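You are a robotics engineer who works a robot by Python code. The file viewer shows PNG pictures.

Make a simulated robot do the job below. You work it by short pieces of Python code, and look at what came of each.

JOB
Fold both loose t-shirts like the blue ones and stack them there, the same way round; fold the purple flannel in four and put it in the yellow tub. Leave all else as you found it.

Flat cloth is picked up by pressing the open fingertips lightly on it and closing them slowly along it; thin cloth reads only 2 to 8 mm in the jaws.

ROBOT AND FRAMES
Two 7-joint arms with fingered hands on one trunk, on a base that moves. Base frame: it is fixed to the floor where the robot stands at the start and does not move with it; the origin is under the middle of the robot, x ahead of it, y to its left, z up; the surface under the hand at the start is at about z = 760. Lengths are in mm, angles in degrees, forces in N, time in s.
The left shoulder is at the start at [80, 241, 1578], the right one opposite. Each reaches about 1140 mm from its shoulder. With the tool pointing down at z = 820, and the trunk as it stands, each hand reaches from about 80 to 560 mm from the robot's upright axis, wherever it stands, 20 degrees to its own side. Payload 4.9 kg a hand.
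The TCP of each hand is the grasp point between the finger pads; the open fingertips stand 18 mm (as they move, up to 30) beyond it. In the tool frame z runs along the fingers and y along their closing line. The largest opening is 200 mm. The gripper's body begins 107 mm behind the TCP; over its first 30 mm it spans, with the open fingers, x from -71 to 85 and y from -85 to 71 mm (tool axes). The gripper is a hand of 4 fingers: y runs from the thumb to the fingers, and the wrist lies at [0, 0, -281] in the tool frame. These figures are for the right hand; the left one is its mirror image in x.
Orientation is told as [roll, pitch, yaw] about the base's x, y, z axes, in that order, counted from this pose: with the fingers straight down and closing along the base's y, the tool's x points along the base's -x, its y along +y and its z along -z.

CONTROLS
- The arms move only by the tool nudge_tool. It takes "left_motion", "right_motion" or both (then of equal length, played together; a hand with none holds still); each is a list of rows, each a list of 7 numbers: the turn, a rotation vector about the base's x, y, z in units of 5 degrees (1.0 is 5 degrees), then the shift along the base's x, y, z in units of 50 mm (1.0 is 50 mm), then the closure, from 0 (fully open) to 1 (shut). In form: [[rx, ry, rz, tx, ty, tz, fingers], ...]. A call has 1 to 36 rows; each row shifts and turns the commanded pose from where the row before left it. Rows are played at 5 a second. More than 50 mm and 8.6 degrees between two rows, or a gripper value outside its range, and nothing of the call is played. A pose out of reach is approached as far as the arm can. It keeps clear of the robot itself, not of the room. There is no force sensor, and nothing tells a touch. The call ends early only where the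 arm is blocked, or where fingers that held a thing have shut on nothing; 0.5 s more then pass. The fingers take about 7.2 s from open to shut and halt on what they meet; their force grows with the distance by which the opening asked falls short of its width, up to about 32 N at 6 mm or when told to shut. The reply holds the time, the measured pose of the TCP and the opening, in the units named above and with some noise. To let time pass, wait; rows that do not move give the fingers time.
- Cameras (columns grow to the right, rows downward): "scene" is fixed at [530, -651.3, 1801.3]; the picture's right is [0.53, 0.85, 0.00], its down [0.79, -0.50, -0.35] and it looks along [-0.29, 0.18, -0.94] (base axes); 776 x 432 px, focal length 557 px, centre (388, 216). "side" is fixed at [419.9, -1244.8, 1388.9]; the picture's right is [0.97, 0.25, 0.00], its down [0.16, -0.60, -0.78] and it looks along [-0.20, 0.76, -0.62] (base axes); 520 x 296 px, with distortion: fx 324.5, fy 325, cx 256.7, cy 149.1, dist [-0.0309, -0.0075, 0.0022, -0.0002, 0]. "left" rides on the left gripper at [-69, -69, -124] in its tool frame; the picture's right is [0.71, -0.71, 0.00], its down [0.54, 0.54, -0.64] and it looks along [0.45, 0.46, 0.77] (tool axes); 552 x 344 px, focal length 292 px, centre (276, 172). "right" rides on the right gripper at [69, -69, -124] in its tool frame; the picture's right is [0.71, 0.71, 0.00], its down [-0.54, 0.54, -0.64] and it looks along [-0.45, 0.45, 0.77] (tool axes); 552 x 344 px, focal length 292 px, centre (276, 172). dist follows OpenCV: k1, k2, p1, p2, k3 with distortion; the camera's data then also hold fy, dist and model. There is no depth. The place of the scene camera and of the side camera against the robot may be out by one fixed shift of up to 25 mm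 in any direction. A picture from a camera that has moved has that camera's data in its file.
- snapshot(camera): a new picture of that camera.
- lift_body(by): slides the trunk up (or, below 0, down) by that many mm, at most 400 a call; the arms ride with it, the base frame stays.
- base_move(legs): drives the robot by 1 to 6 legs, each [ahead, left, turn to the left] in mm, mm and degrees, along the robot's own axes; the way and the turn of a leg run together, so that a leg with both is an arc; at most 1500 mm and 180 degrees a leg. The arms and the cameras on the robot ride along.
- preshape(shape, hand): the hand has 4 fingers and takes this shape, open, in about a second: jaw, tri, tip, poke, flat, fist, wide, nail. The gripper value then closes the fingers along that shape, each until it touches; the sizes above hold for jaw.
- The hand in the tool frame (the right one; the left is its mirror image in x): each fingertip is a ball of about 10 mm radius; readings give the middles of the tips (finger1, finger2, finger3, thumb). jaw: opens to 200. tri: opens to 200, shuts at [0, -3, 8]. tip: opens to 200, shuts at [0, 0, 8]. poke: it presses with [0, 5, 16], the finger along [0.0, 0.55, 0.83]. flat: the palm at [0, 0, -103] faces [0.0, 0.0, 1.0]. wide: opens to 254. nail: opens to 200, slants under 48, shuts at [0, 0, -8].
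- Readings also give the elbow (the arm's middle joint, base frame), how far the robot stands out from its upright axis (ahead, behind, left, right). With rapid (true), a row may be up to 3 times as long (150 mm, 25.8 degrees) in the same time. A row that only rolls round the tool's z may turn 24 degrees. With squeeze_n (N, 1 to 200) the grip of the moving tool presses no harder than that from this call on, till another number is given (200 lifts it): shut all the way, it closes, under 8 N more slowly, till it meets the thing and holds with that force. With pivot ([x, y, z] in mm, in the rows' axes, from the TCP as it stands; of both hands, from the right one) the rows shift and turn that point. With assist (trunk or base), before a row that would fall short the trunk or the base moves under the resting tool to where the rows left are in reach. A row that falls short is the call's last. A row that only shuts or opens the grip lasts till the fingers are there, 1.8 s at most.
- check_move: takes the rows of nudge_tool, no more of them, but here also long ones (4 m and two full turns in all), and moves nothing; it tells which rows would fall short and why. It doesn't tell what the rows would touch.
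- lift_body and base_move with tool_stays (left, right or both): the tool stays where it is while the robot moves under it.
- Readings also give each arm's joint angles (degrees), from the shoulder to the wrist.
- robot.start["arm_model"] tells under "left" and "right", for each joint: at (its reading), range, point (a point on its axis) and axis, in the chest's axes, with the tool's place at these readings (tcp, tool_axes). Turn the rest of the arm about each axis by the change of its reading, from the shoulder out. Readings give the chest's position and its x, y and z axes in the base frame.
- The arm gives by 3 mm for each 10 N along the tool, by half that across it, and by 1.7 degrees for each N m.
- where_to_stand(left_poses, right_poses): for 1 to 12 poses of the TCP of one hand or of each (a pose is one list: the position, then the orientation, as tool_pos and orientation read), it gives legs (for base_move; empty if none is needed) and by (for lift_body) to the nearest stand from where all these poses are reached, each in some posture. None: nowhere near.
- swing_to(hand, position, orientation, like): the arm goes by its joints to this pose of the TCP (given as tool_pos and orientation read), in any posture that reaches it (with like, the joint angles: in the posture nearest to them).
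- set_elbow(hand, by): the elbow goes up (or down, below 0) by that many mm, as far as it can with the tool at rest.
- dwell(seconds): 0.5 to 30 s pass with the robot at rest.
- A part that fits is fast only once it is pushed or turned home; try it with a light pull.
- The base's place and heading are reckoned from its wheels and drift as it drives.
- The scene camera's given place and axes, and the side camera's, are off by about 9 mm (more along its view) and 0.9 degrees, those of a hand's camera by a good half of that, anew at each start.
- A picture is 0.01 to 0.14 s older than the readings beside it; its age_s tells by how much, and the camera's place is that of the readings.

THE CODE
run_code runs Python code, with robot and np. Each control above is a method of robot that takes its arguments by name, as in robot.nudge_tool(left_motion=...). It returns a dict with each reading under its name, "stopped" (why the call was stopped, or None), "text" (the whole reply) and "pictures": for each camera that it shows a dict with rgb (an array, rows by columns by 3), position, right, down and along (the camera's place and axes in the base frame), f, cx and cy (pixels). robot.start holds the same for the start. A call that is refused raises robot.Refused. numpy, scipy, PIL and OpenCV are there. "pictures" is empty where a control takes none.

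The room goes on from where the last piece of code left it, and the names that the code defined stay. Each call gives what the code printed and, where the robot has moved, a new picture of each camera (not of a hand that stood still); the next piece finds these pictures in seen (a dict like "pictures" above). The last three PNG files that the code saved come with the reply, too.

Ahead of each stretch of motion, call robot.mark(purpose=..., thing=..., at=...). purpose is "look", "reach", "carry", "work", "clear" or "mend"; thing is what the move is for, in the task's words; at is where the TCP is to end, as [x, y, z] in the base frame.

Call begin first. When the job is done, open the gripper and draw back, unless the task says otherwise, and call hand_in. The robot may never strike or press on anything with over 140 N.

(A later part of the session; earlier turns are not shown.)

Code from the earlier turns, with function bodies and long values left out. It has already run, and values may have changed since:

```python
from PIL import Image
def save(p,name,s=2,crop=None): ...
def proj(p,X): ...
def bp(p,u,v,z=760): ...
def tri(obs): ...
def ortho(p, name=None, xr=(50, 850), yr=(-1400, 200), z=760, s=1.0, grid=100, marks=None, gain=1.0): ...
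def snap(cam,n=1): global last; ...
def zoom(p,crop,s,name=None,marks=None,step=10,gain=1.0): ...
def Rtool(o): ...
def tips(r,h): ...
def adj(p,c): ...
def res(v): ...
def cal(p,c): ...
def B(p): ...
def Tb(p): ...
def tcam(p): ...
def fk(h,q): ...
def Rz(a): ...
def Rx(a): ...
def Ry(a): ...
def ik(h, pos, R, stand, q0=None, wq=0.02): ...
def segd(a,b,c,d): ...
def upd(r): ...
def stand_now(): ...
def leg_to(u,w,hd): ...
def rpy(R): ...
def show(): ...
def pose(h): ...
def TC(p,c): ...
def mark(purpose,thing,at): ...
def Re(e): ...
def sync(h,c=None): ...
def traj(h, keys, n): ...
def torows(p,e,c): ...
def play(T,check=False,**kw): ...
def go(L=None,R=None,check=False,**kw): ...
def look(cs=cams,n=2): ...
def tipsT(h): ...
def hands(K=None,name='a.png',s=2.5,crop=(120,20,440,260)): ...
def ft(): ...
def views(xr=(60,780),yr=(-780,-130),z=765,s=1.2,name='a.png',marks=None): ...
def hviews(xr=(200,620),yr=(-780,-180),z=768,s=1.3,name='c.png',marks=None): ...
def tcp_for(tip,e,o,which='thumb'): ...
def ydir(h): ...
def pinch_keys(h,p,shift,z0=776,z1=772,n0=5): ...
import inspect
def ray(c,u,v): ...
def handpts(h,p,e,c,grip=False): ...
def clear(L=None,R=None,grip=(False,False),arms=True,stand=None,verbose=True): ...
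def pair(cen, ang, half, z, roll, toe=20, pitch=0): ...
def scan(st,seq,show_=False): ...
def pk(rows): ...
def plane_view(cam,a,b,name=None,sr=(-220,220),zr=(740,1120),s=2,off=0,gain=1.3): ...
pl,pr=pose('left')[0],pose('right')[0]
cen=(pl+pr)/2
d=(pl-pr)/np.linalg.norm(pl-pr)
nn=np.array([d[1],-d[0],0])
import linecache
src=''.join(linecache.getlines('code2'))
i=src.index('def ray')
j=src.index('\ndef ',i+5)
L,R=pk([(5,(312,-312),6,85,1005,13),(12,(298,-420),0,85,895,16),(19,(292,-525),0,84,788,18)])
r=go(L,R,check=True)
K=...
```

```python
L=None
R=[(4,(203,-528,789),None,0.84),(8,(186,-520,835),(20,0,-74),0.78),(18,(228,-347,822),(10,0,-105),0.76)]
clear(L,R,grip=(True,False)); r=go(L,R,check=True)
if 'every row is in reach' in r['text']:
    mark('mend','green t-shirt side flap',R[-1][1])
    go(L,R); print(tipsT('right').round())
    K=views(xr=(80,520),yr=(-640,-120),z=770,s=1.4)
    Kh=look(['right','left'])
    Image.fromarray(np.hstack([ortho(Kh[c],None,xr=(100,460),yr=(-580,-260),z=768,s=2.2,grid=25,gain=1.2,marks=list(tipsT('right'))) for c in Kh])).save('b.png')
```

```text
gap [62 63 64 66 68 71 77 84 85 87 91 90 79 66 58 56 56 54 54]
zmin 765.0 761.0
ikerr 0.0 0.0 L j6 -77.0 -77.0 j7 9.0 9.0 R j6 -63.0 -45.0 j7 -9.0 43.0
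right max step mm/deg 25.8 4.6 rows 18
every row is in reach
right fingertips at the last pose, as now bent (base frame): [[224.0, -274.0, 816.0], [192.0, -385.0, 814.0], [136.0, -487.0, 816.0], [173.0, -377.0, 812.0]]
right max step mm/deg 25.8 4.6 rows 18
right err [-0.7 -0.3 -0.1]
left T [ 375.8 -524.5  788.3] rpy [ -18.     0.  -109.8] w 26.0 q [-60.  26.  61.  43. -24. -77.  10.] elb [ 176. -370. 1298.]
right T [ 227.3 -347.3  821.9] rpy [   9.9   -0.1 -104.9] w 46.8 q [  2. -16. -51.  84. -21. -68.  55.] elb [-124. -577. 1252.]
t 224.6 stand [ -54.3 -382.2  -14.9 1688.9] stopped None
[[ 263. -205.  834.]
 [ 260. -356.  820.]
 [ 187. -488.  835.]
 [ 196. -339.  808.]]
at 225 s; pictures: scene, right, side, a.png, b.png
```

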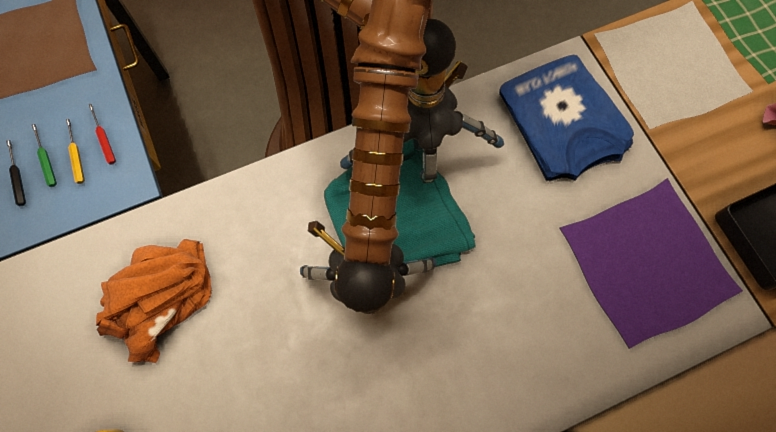

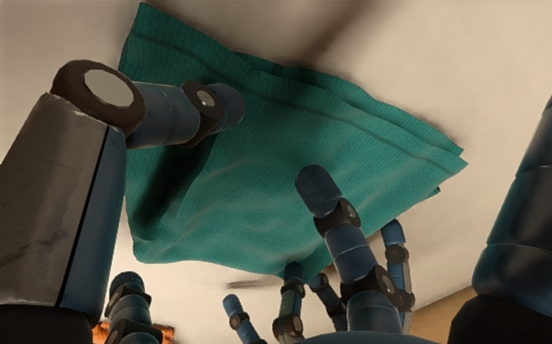

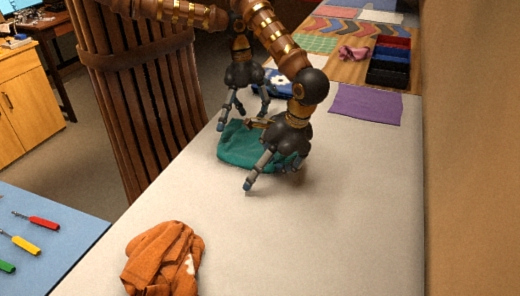

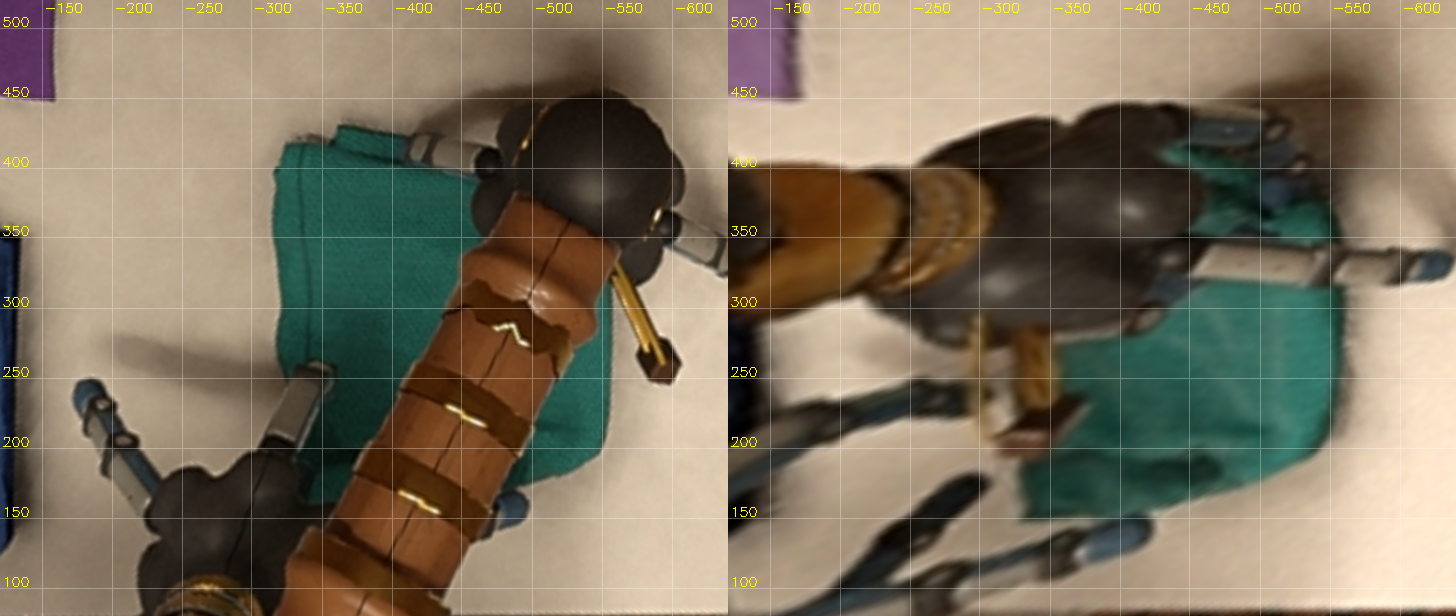

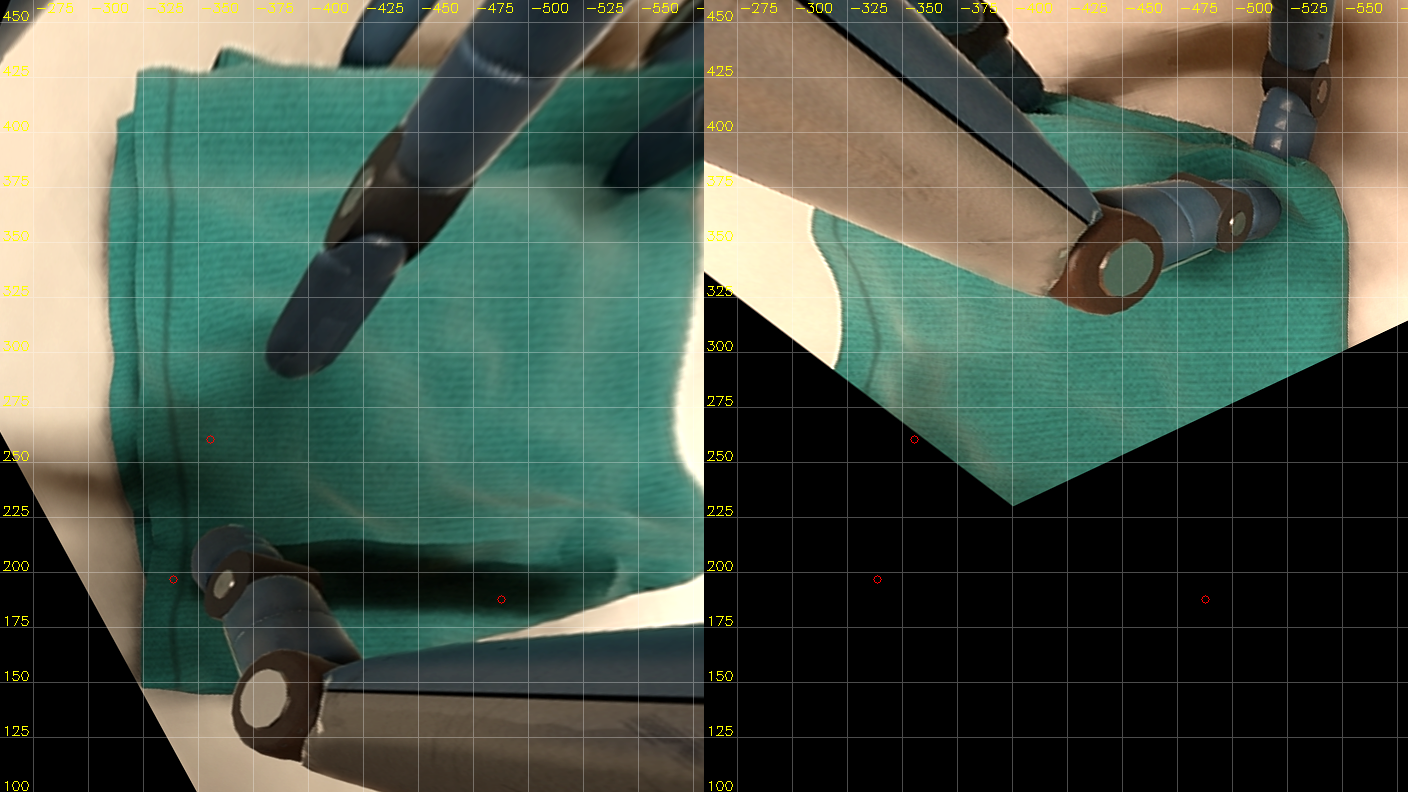

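```python
mark('mend','green t-shirt side flap',(240,-345,773))
R=pinch_keys('right',(228,-342),13,z0=777,z1=773)
R[0]=(R[0][0],R[0][1],(4,0,-103),0.79)
go(None,R,squeeze_n=9); ft()
Kh=look(['right','left'])
Image.fromarray(np.hstack([zoom(Kh['right'],(100,0,500,290),2,gain=1.8),zoom(Kh['left'],(152,0,552,290),2,gain=1.4)])).save('b.png')
```

```text
right max step mm/deg 13.0 1.9 rows 19
right err [-0.5  0.1  4. ]
left T [ 375.5 -524.5  788.4] rpy [ -18.     0.  -109.8] w 26.0 q [-60.  26.  61.  43. -24. -77.  10.] elb [ 176. -370. 1298.]
right T [ 240.1 -345.3  777. ] rpy [   3.8   -0.7 -103. ] w 28.0 q [  4.  -6. -59.  72.  -9. -68.  57.] elb [ -50. -595. 1242.]
t 228.8 stand [ -54.3 -382.2  -14.9 1688.9] stopped None
tips L [-116.     0.7    5.9    0.3    9.5    1.9  115.9   -1.     6.     0.3  -15.7    4.1] 
tips R [ 116.2    0.     5.9    0.    12.6    3.1 -119.2   -1.4    3.6    0.3  -15.6    3.2]
at 229 s; pictures: scene, right, side, b.png
```

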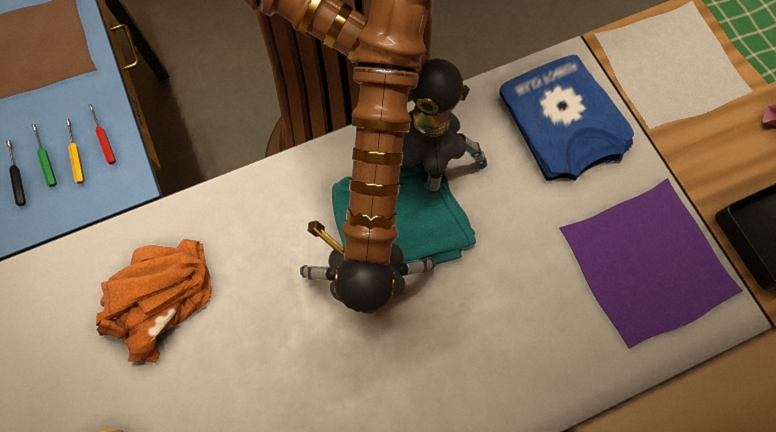

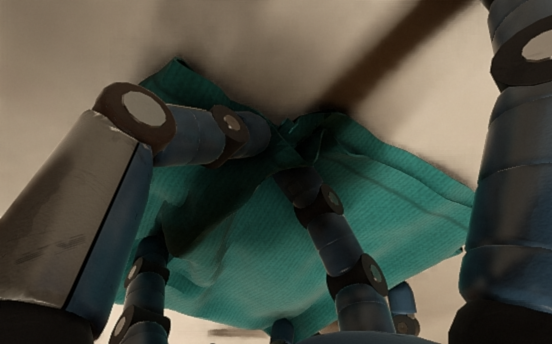

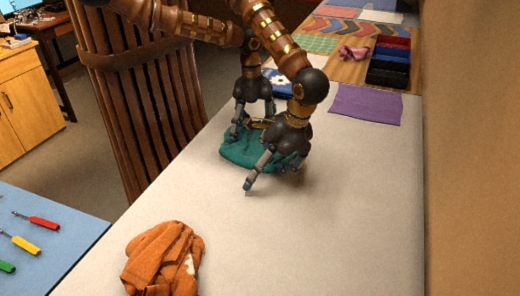

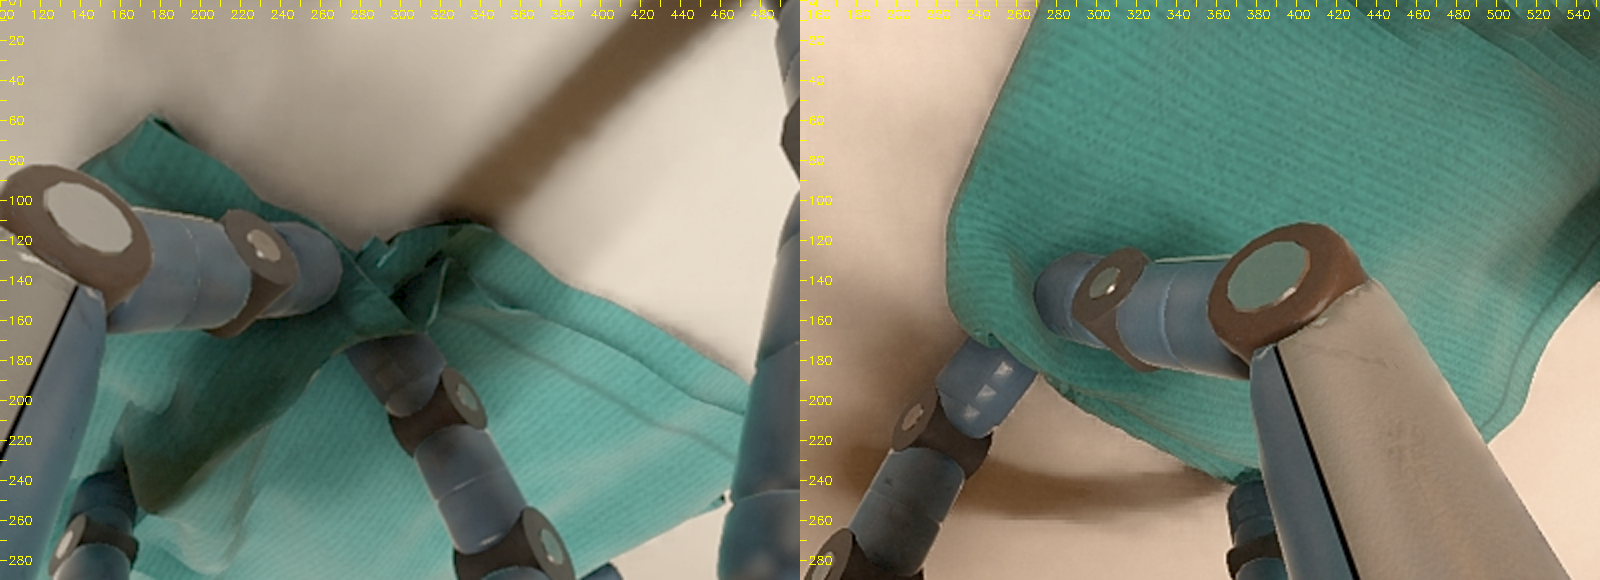

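```python
R=[(4,(250,-350,815),(12,0,-106),None),(10,(305,-380,866),(26,0,-118),None)]
clear(None,R,grip=(True,True)); r=go(None,R,check=True)
if 'every row is in reach' in r['text']:
    mark('work','green t-shirt side flap',R[-1][1])
    go(None,R); ft()
    K=look(['side','scene'],3)
    Image.fromarray(np.hstack([zoom(K['side'],(190,70,350,200),5.5,gain=1.6),zoom(K['scene'],(300,110,500,290),3.975,gain=1.5)[:715]])).save('c.png')
    Kh=look(['right','left'])
    Image.fromarray(np.hstack([zoom(Kh['right'],(60,0,460,290),2,gain=1.8),zoom(Kh['left'],(152,0,552,290),2,gain=1.4)])).save('b.png')
```

```text
gap [52 53 54 52 52 49 45 40 36 33 32]
zmin 765.0 752.0
ikerr 0.0 0.0 L j6 -78.0 -78.0 j7 9.0 9.0 R j6 -69.0 -66.0 j7 57.0 75.0
right max step mm/deg 18.2 4.1 rows 10
every row is in reach
right fingertips at the last pose, as now bent (base frame): [[321.0, -330.0, 860.0], [262.0, -430.0, 869.0], [183.0, -520.0, 863.0], [241.0, -415.0, 857.0]]
right max step mm/deg 18.2 4.1 rows 10
right err [-0.4  0.5  0.4]
left T [ 375.7 -524.4  788.4] rpy [ -18.     0.  -109.8] w 26.0 q [-60.  26.  61.  43. -24. -77.  10.] elb [ 176. -370. 1298.]
right T [ 304.6 -379.5  866.4] rpy [  25.9   -0.1 -117.8] w 13.6 q [  4. -14. -55.  85. -37. -68.  74.] elb [-109. -577. 1249.]
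t 231.3 stand [ -54.3 -382.2  -14.9 1688.9] stopped None
tips L [-116.     0.7    5.9    0.3    9.5    1.9  115.9   -1.     6.     0.3  -15.7    4.1] 
tips R [ 116.2    0.     5.9    1.1    8.8    3.9 -115.4   -0.1    6.2   -0.9  -12.8    5.6]
at 232 s; pictures: scene, right, side, c.png, b.png
```

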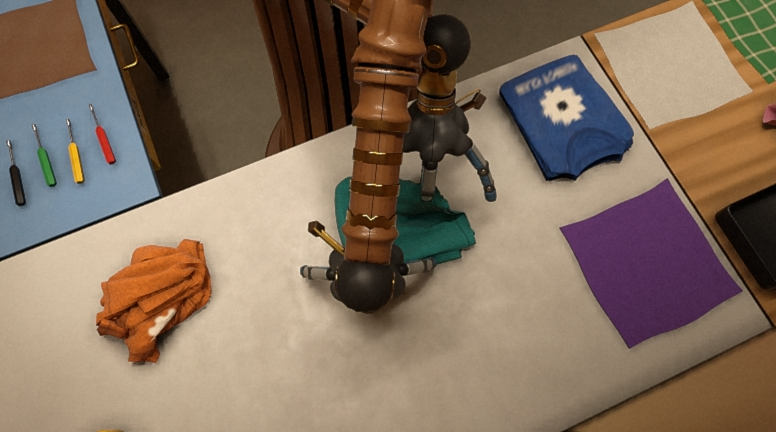

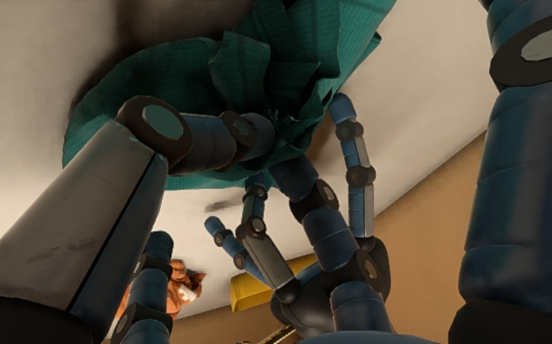

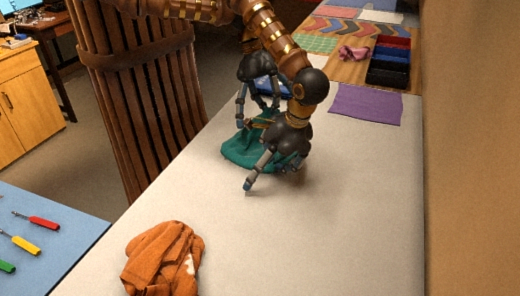

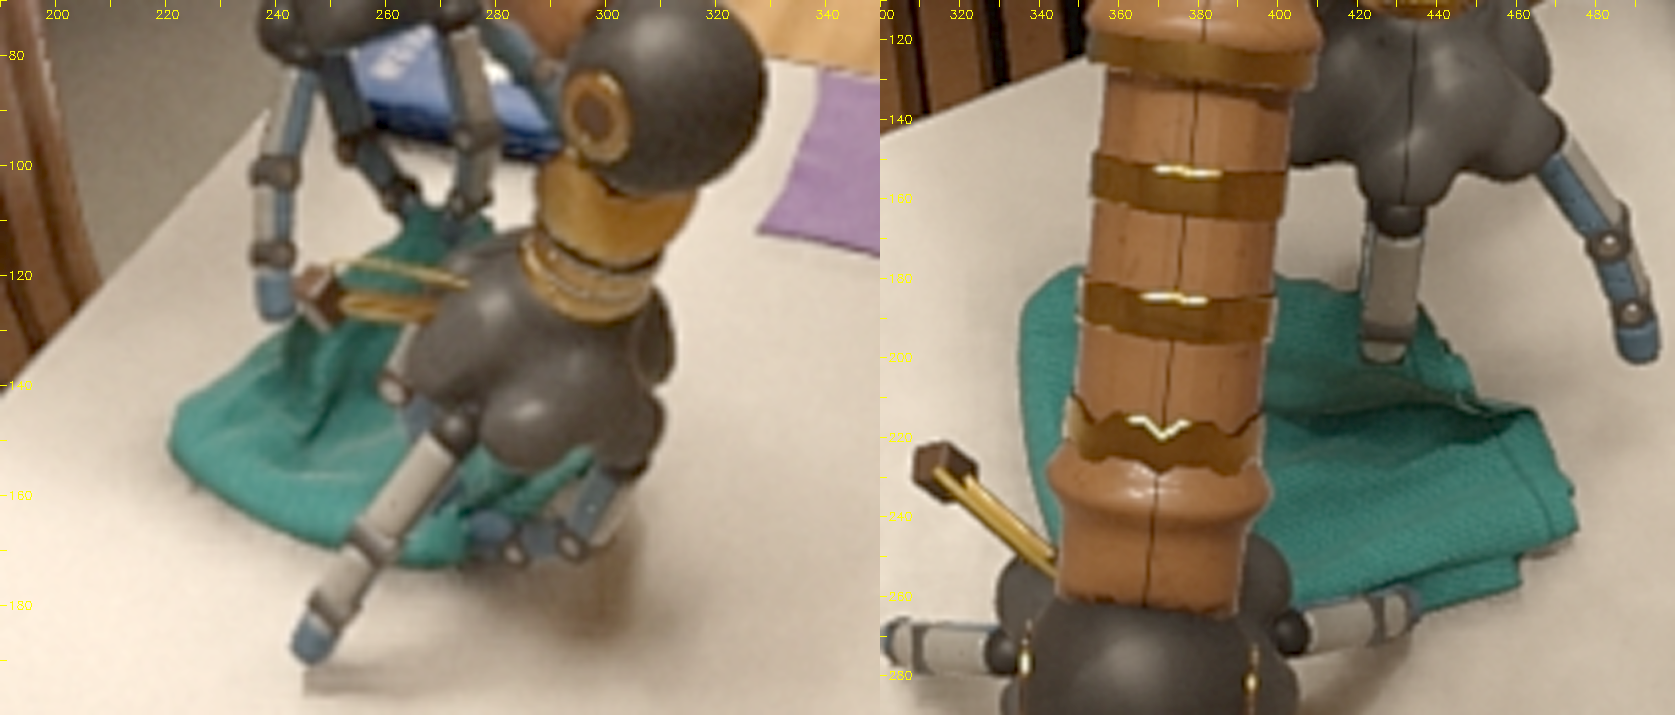

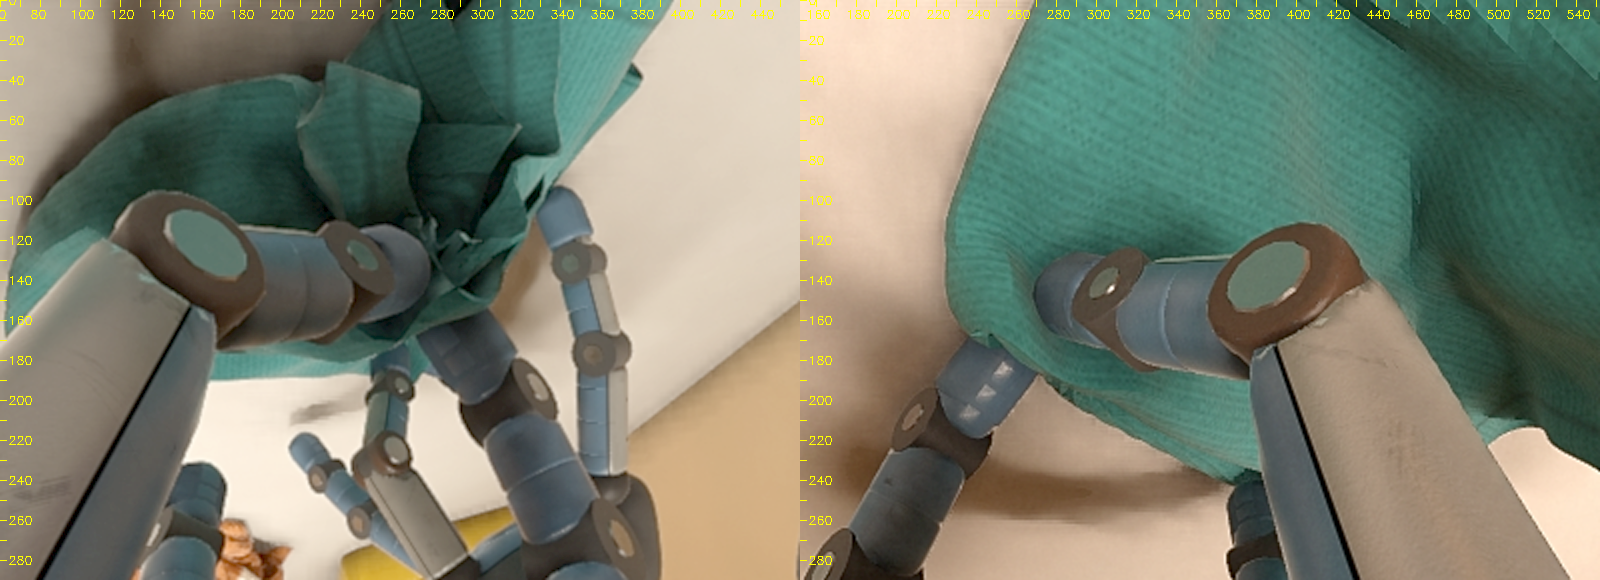

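```python
Kh=look(['right'],6); c=Kh['right']
pts=np.array([[200,-540,770],[220,-450,765],[245,-362,765],[282,-332,765],[305,-380,770],[390,-335,765],[425,-325,775],[305,-380,820]],float)
uv=proj(c,pts); print(uv.round())
zoom(c,(40,0,420,200),4,'b.png',marks=uv,gain=2.4)
print(c['position'])
ortho(c,'a.png',xr=(150,480),yr=(-580,-260),z=768,s=2.5,grid=25,gain=2.0);
```

```text
[[ 85. 186.]
 [ 98. 113.]
 [131.   1.]
 [205. -42.]
 [229.  48.]
 [356.   3.]
 [407.   5.]
 [248.  99.]]
[ 237.6 -267.5  948. ]
at 232 s; pictures: b.png, a.png
```

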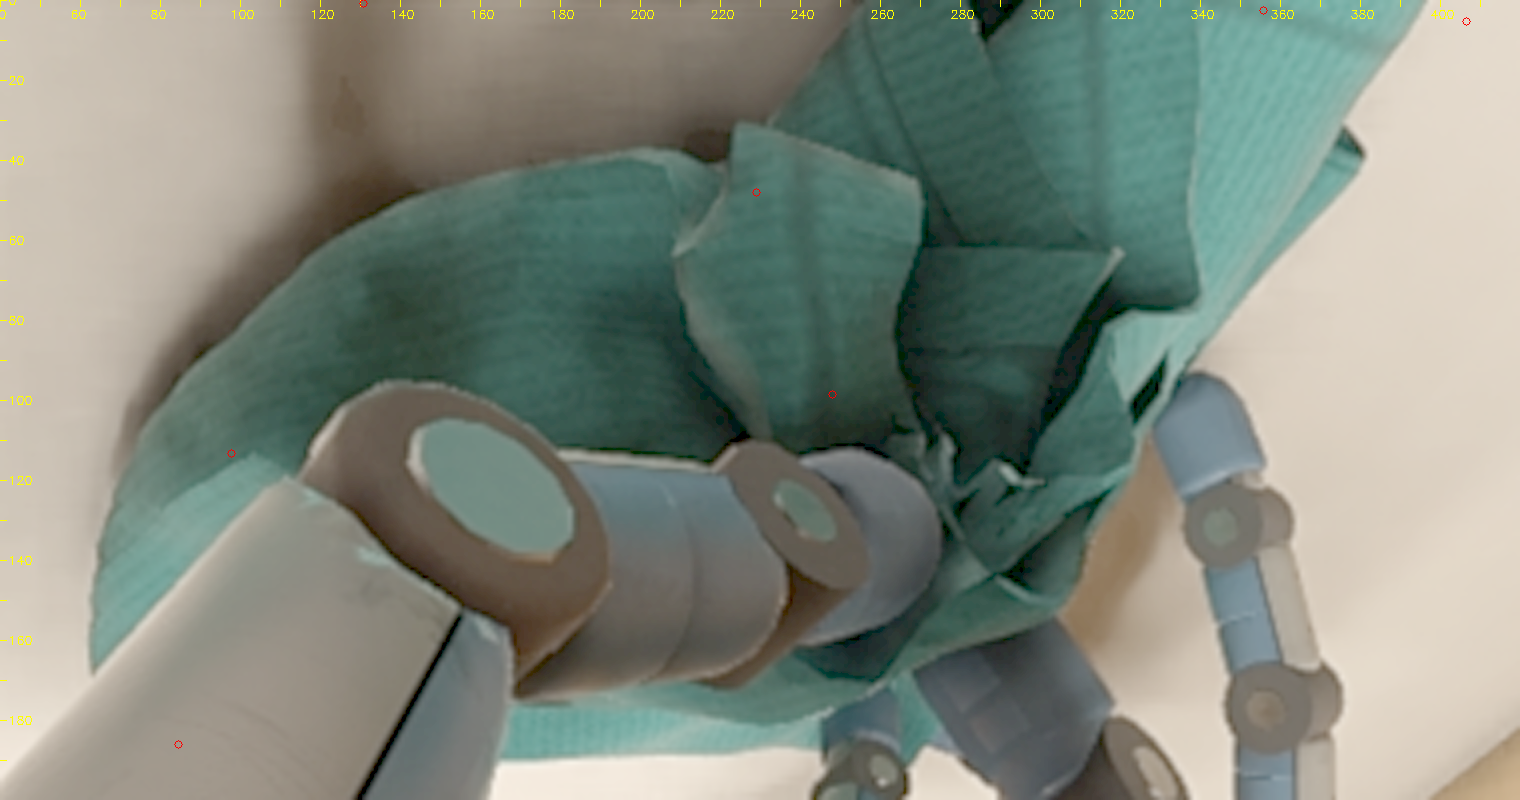

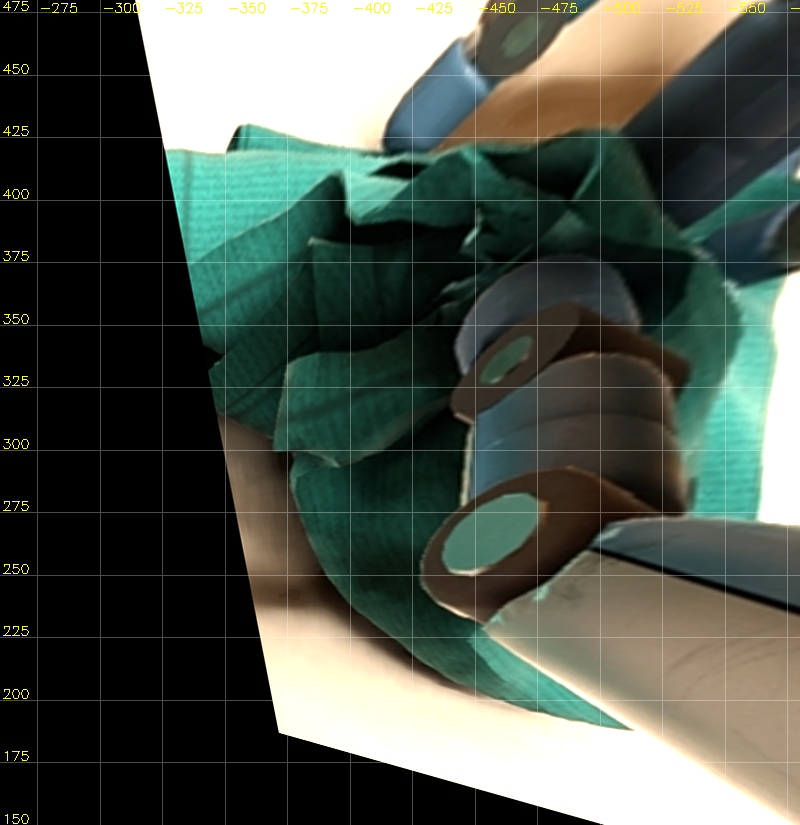

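```python
R=[(5,(250,-352,822),(12,0,-106),None),(9,(232,-335,790),(6,0,-103),None),(16,(228,-262,786),(6,0,-103),None)]
L=[(7,None,None,None),(9,(376,-517,788),None,None),(16,(376,-445,788),None,None)]
clear(L,R,grip=(True,True)); r=go(L,R,check=True)
if 'every row is in reach' in r['text']:
    mark('mend','green t-shirt',R[-1][1])
    go(L,R)
    K=views(xr=(80,520),yr=(-600,-80),z=770,s=1.4)
```

```text
gap [32 33 35 39 43 47 50 53 55 53 48 41 30 19 11  5  3]
zmin 765.0 765.0
ikerr 0.0 0.0 L j6 -83.0 -78.0 j7 6.0 9.0 R j6 -69.0 -67.0 j7 57.0 83.0
left max step mm/deg 14.0 0.0 rows 16
right max step mm/deg 19.8 4.9 rows 16
every row is in reach
left fingertips at the last pose, as now bent (base frame): [[257.0, -598.0, 782.0], [321.0, -500.0, 783.0], [365.0, -393.0, 783.0], [299.0, -489.0, 789.0]]
right fingertips at the last pose, as now bent (base frame): [[232.0, -187.0, 780.0], [200.0, -298.0, 783.0], [151.0, -403.0, 781.0], [179.0, -291.0, 779.0]]
left max step mm/deg 14.0 0.0 rows 16
right max step mm/deg 19.8 4.9 rows 16
left err [-0.3  0.5  0.7]
right err [-0.2  0.5  0.7]
left T [ 375.7 -444.5  788.7] rpy [ -18.     0.  -109.8] w 26.0 q [-67.  17.  64.  57. -14. -83.   6.] elb [ 140. -309. 1265.]
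right T [ 227.8 -261.5  786.7] rpy [   5.9   -0.1 -102.9] w 13.2 q [-12.  10. -75.  66.   4. -68.  83.] elb [  52. -600. 1251.]
t 236.0 stand [ -54.3 -382.2  -14.9 1688.7] stopped None
at 236 s; pictures: scene, right, left, side, a.png
```

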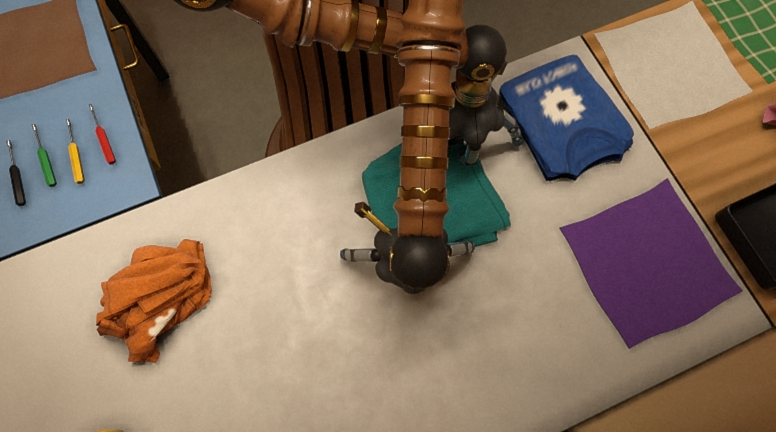

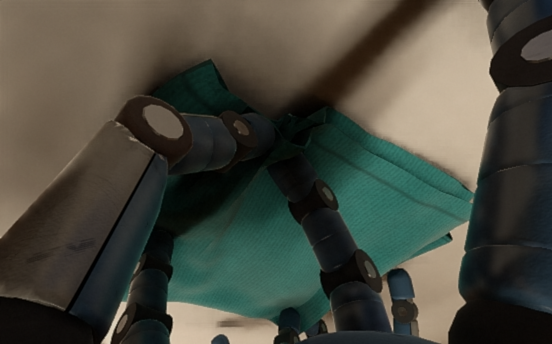

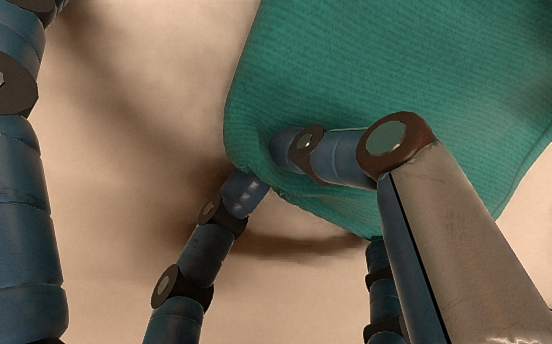

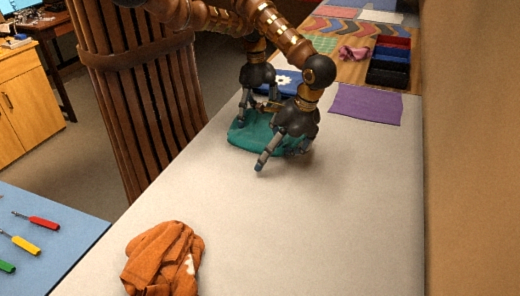

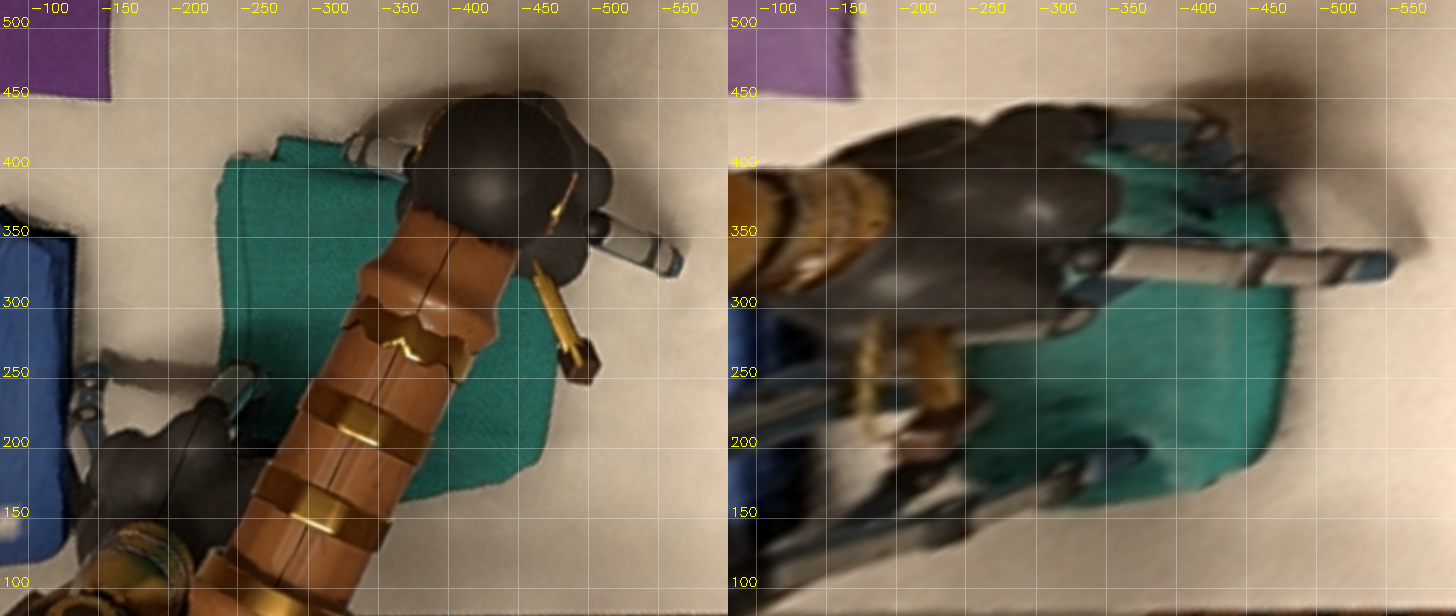

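```python
L=[(4,(370,-440,797),(-30,0,-106),0.93),(7,(368,-420,806),(-34,0,-103),0.93),(13,(374,-345,812),(-34,0,-100),0.93)]
o=clear(L,None,grip=(True,True)); r=go(L,None,check=True)
if 'every row is in reach' in r['text'] and o[3:,1].min()>0:
    mark('reach','green t-shirt hem corner',(384,-268,812))
    go(L,None); ft()
    K=look(['side','scene'],3)
    Image.fromarray(np.hstack([zoom(K['side'],(200,60,360,190),5.5,gain=1.6),zoom(K['scene'],(350,110,550,290),3.975,gain=1.5)[:715]])).save('c.png')
    Kh=look(['right','left'])
    Image.fromarray(np.hstack([zoom(Kh['right'],(152,54,552,344),2,gain=1.8),zoom(Kh['left'],(152,0,552,290),2,gain=1.4)])).save('b.png')
```

```text
gap [ 1  7 20 34 47 54 58 57 51 45 41 39 38 38]
zmin 765.0 765.0
ikerr 0.0 0.0 L j6 -96.0 -83.0 j7 -0.0 6.0 R j6 -68.0 -68.0 j7 85.0 85.0
left max step mm/deg 17.0 4.2 rows 13
every row is in reach
left fingertips at the last pose, as now bent (base frame): [[286.0, -506.0, 807.0], [331.0, -399.0, 805.0], [356.0, -286.0, 807.0], [310.0, -392.0, 817.0]]
left max step mm/deg 17.0 4.2 rows 13
left err [0.1 0.6 0. ]
left T [ 374.1 -344.4  812. ] rpy [ -34.3   -0.1 -100. ] w 20.8 q [-50.  20.  67.  52. -21. -96.  -0.] elb [ 190. -305. 1274.]
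right T [ 227.7 -261.1  786.6] rpy [   5.9   -0.1 -102.9] w 13.2 q [-12.  10. -75.  66.   4. -68.  83.] elb [  52. -600. 1251.]
t 239.0 stand [ -54.3 -382.2  -14.9 1688.6] stopped None
tips L [-116.     0.7    5.9   -1.    10.2    1.8  115.9   -1.     6.     0.2  -13.6    4.9] 
tips R [ 116.2    0.     5.9   -0.7    8.7    4.6 -115.4   -0.1    6.2   -0.9  -12.8    5.6]
at 239 s; pictures: scene, left, side, c.png, b.png
```

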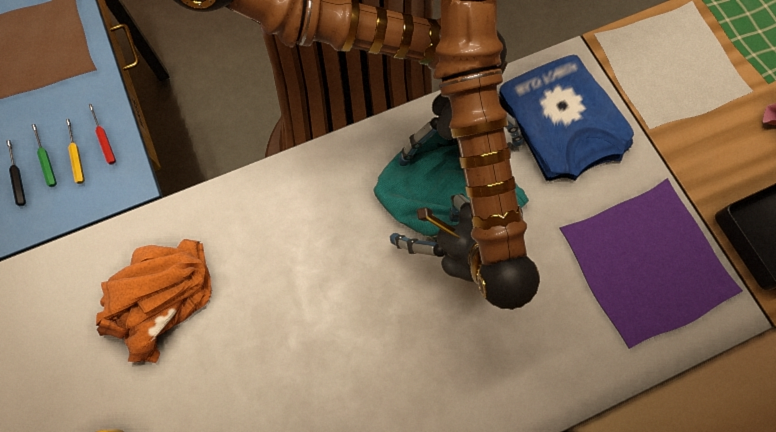

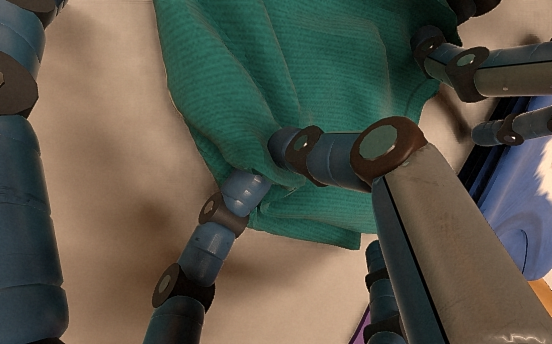

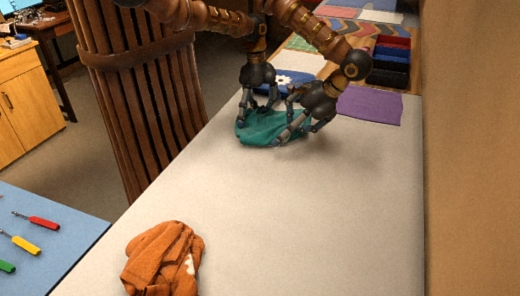

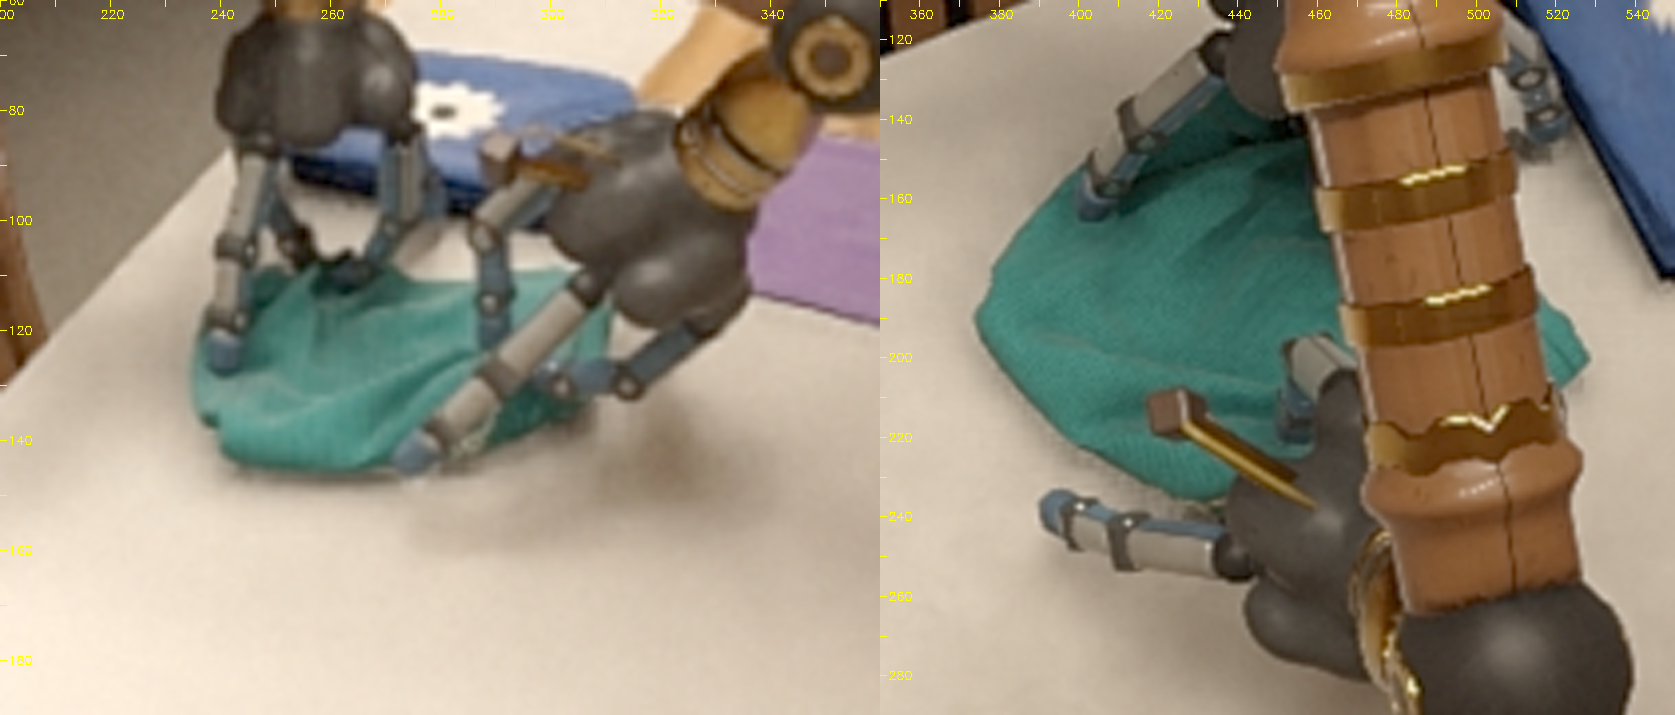

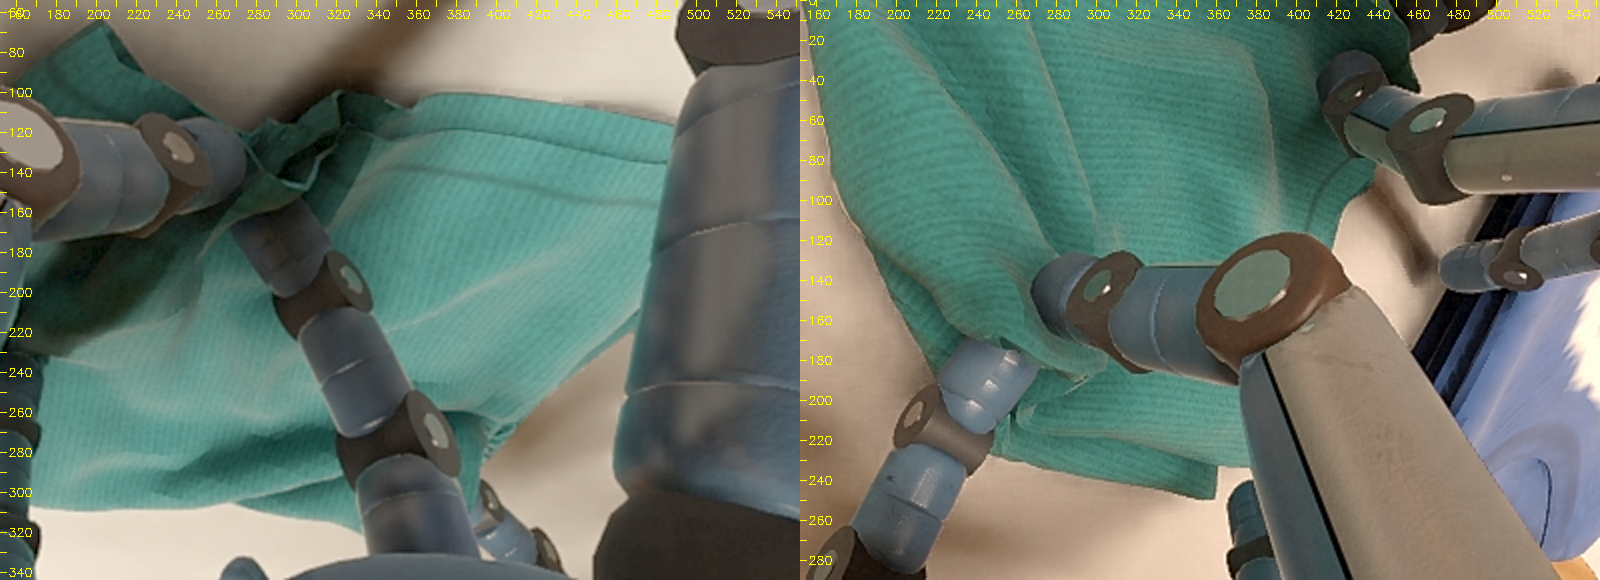

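```python
K=look(['scene']); print(bp(K['scene'],528,200,766), bp(look(['right'])['right'],205,66,766))
L=[(4,(376,-346,810),None,0.76),(8,(400,-345,835),(-28,0,-100),0.74),(16,(385,-215,860),(-8,0,-105),0.76)]
R=[(4,(226,-262,800),None,0.8),(8,(212,-264,835),None,0.78),(16,(172,-262,850),(6,0,-125),0.76)]
o=clear(L,R); r=go(L,R,check=True)
if 'every row is in reach' in r['text'] and o[:,1].min()>15:
    mark('reach','green t-shirt hem corners',L[-1][1])
    go(L,R)
    K=views(xr=(80,520),yr=(-540,-20),z=770,s=1.4)
    Kh=look(['left','right'])
    Image.fromarray(np.hstack([ortho(Kh[c],None,xr=(100,460),yr=(-480,-120),z=766,s=2.1,grid=25,gain=1.3,marks=list(tipsT(c))) for c in Kh])).save('b.png')
```

```text
[ 372.2 -185.5  766. ] [ 180.4 -241.5  766. ]
gap [38 38 37 37 36 35 28 19 10  1 -4  1 23 44 58 55 52]
zmin 772.0 765.0
ikerr 0.0 0.0 L j6 -98.0 -85.0 j7 -1.0 19.0 R j6 -80.0 -68.0 j7 76.0 96.0
left max step mm/deg 24.3 3.5 rows 16
right max step mm/deg 11.3 4.0 rows 16
every row is in reach
left fingertips at the last pose, as now bent (base frame): [[307.0, -376.0, 854.0], [361.0, -274.0, 857.0], [396.0, -163.0, 854.0], [339.0, -264.0, 857.0]]
right fingertips at the last pose, as now bent (base frame): [[214.0, -203.0, 844.0], [142.0, -294.0, 847.0], [58.0, -373.0, 845.0], [126.0, -280.0, 843.0]]
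at 239 s; pictures: scene, side
```

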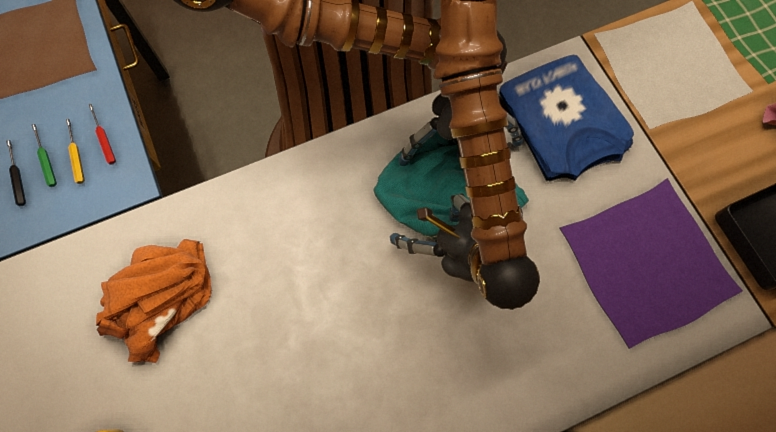

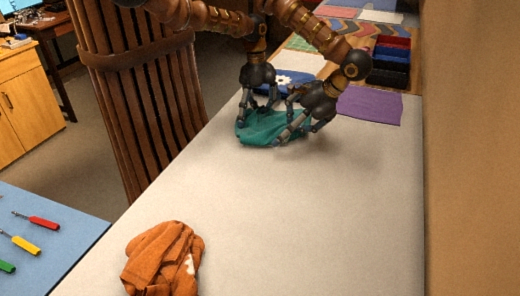

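```python
L=[(4,(376,-346,810),None,0.76),(8,(402,-345,838),(-30,0,-98),0.74),(14,(410,-240,865),(-22,0,-68),0.76),(23,(364,-208,832),(0,0,-15),0.76)]
R=[(4,(226,-262,800),None,0.8),(7,(215,-268,815),(12,0,-103),0.78),(14,(135,-310,825),(22,0,-108),0.76)]
o=clear(L,R); r=go(L,R,check=True)
if 'every row is in reach' in r['text'] and o[:,1].min()>15:
    mark('reach','green t-shirt hem corners',L[-1][1])
    go(L,R)
    K=views(xr=(80,520),yr=(-540,-20),z=770,s=1.4)
    Kh=look(['left','right'])
    Image.fromarray(np.hstack([ortho(Kh[c],None,xr=(100,460),yr=(-480,-120),z=766,s=2.1,grid=25,gain=1.3,marks=list(tipsT(c))) for c in Kh])).save('b.png')
```

```text
gap [ 38  38  37  37  36  40  44  48  52  54  59  64  71 101 122 138 140 116  92  69  49  35  26  24]
zmin 772.0 765.0
ikerr 0.0 0.0 L j6 -102.0 -74.0 j7 -1.0 103.0 R j6 -72.0 -66.0 j7 78.0 85.0
left max step mm/deg 24.8 8.5 rows 23
right max step mm/deg 17.8 2.5 rows 23
every row is in reach
left fingertips at the last pose, as now bent (base frame): [[440.0, -304.0, 826.0], [338.0, -251.0, 830.0], [227.0, -215.0, 827.0], [327.0, -272.0, 827.0]]
right fingertips at the last pose, as now bent (base frame): [[144.0, -227.0, 819.0], [101.0, -335.0, 825.0], [44.0, -435.0, 820.0], [83.0, -326.0, 815.0]]
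left max step mm/deg 24.8 8.5 rows 23
right max step mm/deg 17.8 2.5 rows 23
left err [-0.2  0.7  0.4]
right err [-0.5  0.3  0.1]
left T [ 363.8 -207.3  832.4] rpy [  0.    0.  -14.8] w 47.6 q [-85.  38. 142.  95. -24. -66.  38.] elb [  64. -417. 1315.]
right T [ 134.5 -309.7  825.1] rpy [  21.5   -0.5 -107.7] w 46.4 q [-22. -16. -50.  82. -36. -70.  86.] elb [-142. -617. 1252.]
t 245.6 stand [ -54.3 -382.2  -14.9 1689.2] stopped None
at 246 s; pictures: scene, right, left, side, a.png, b.png
```

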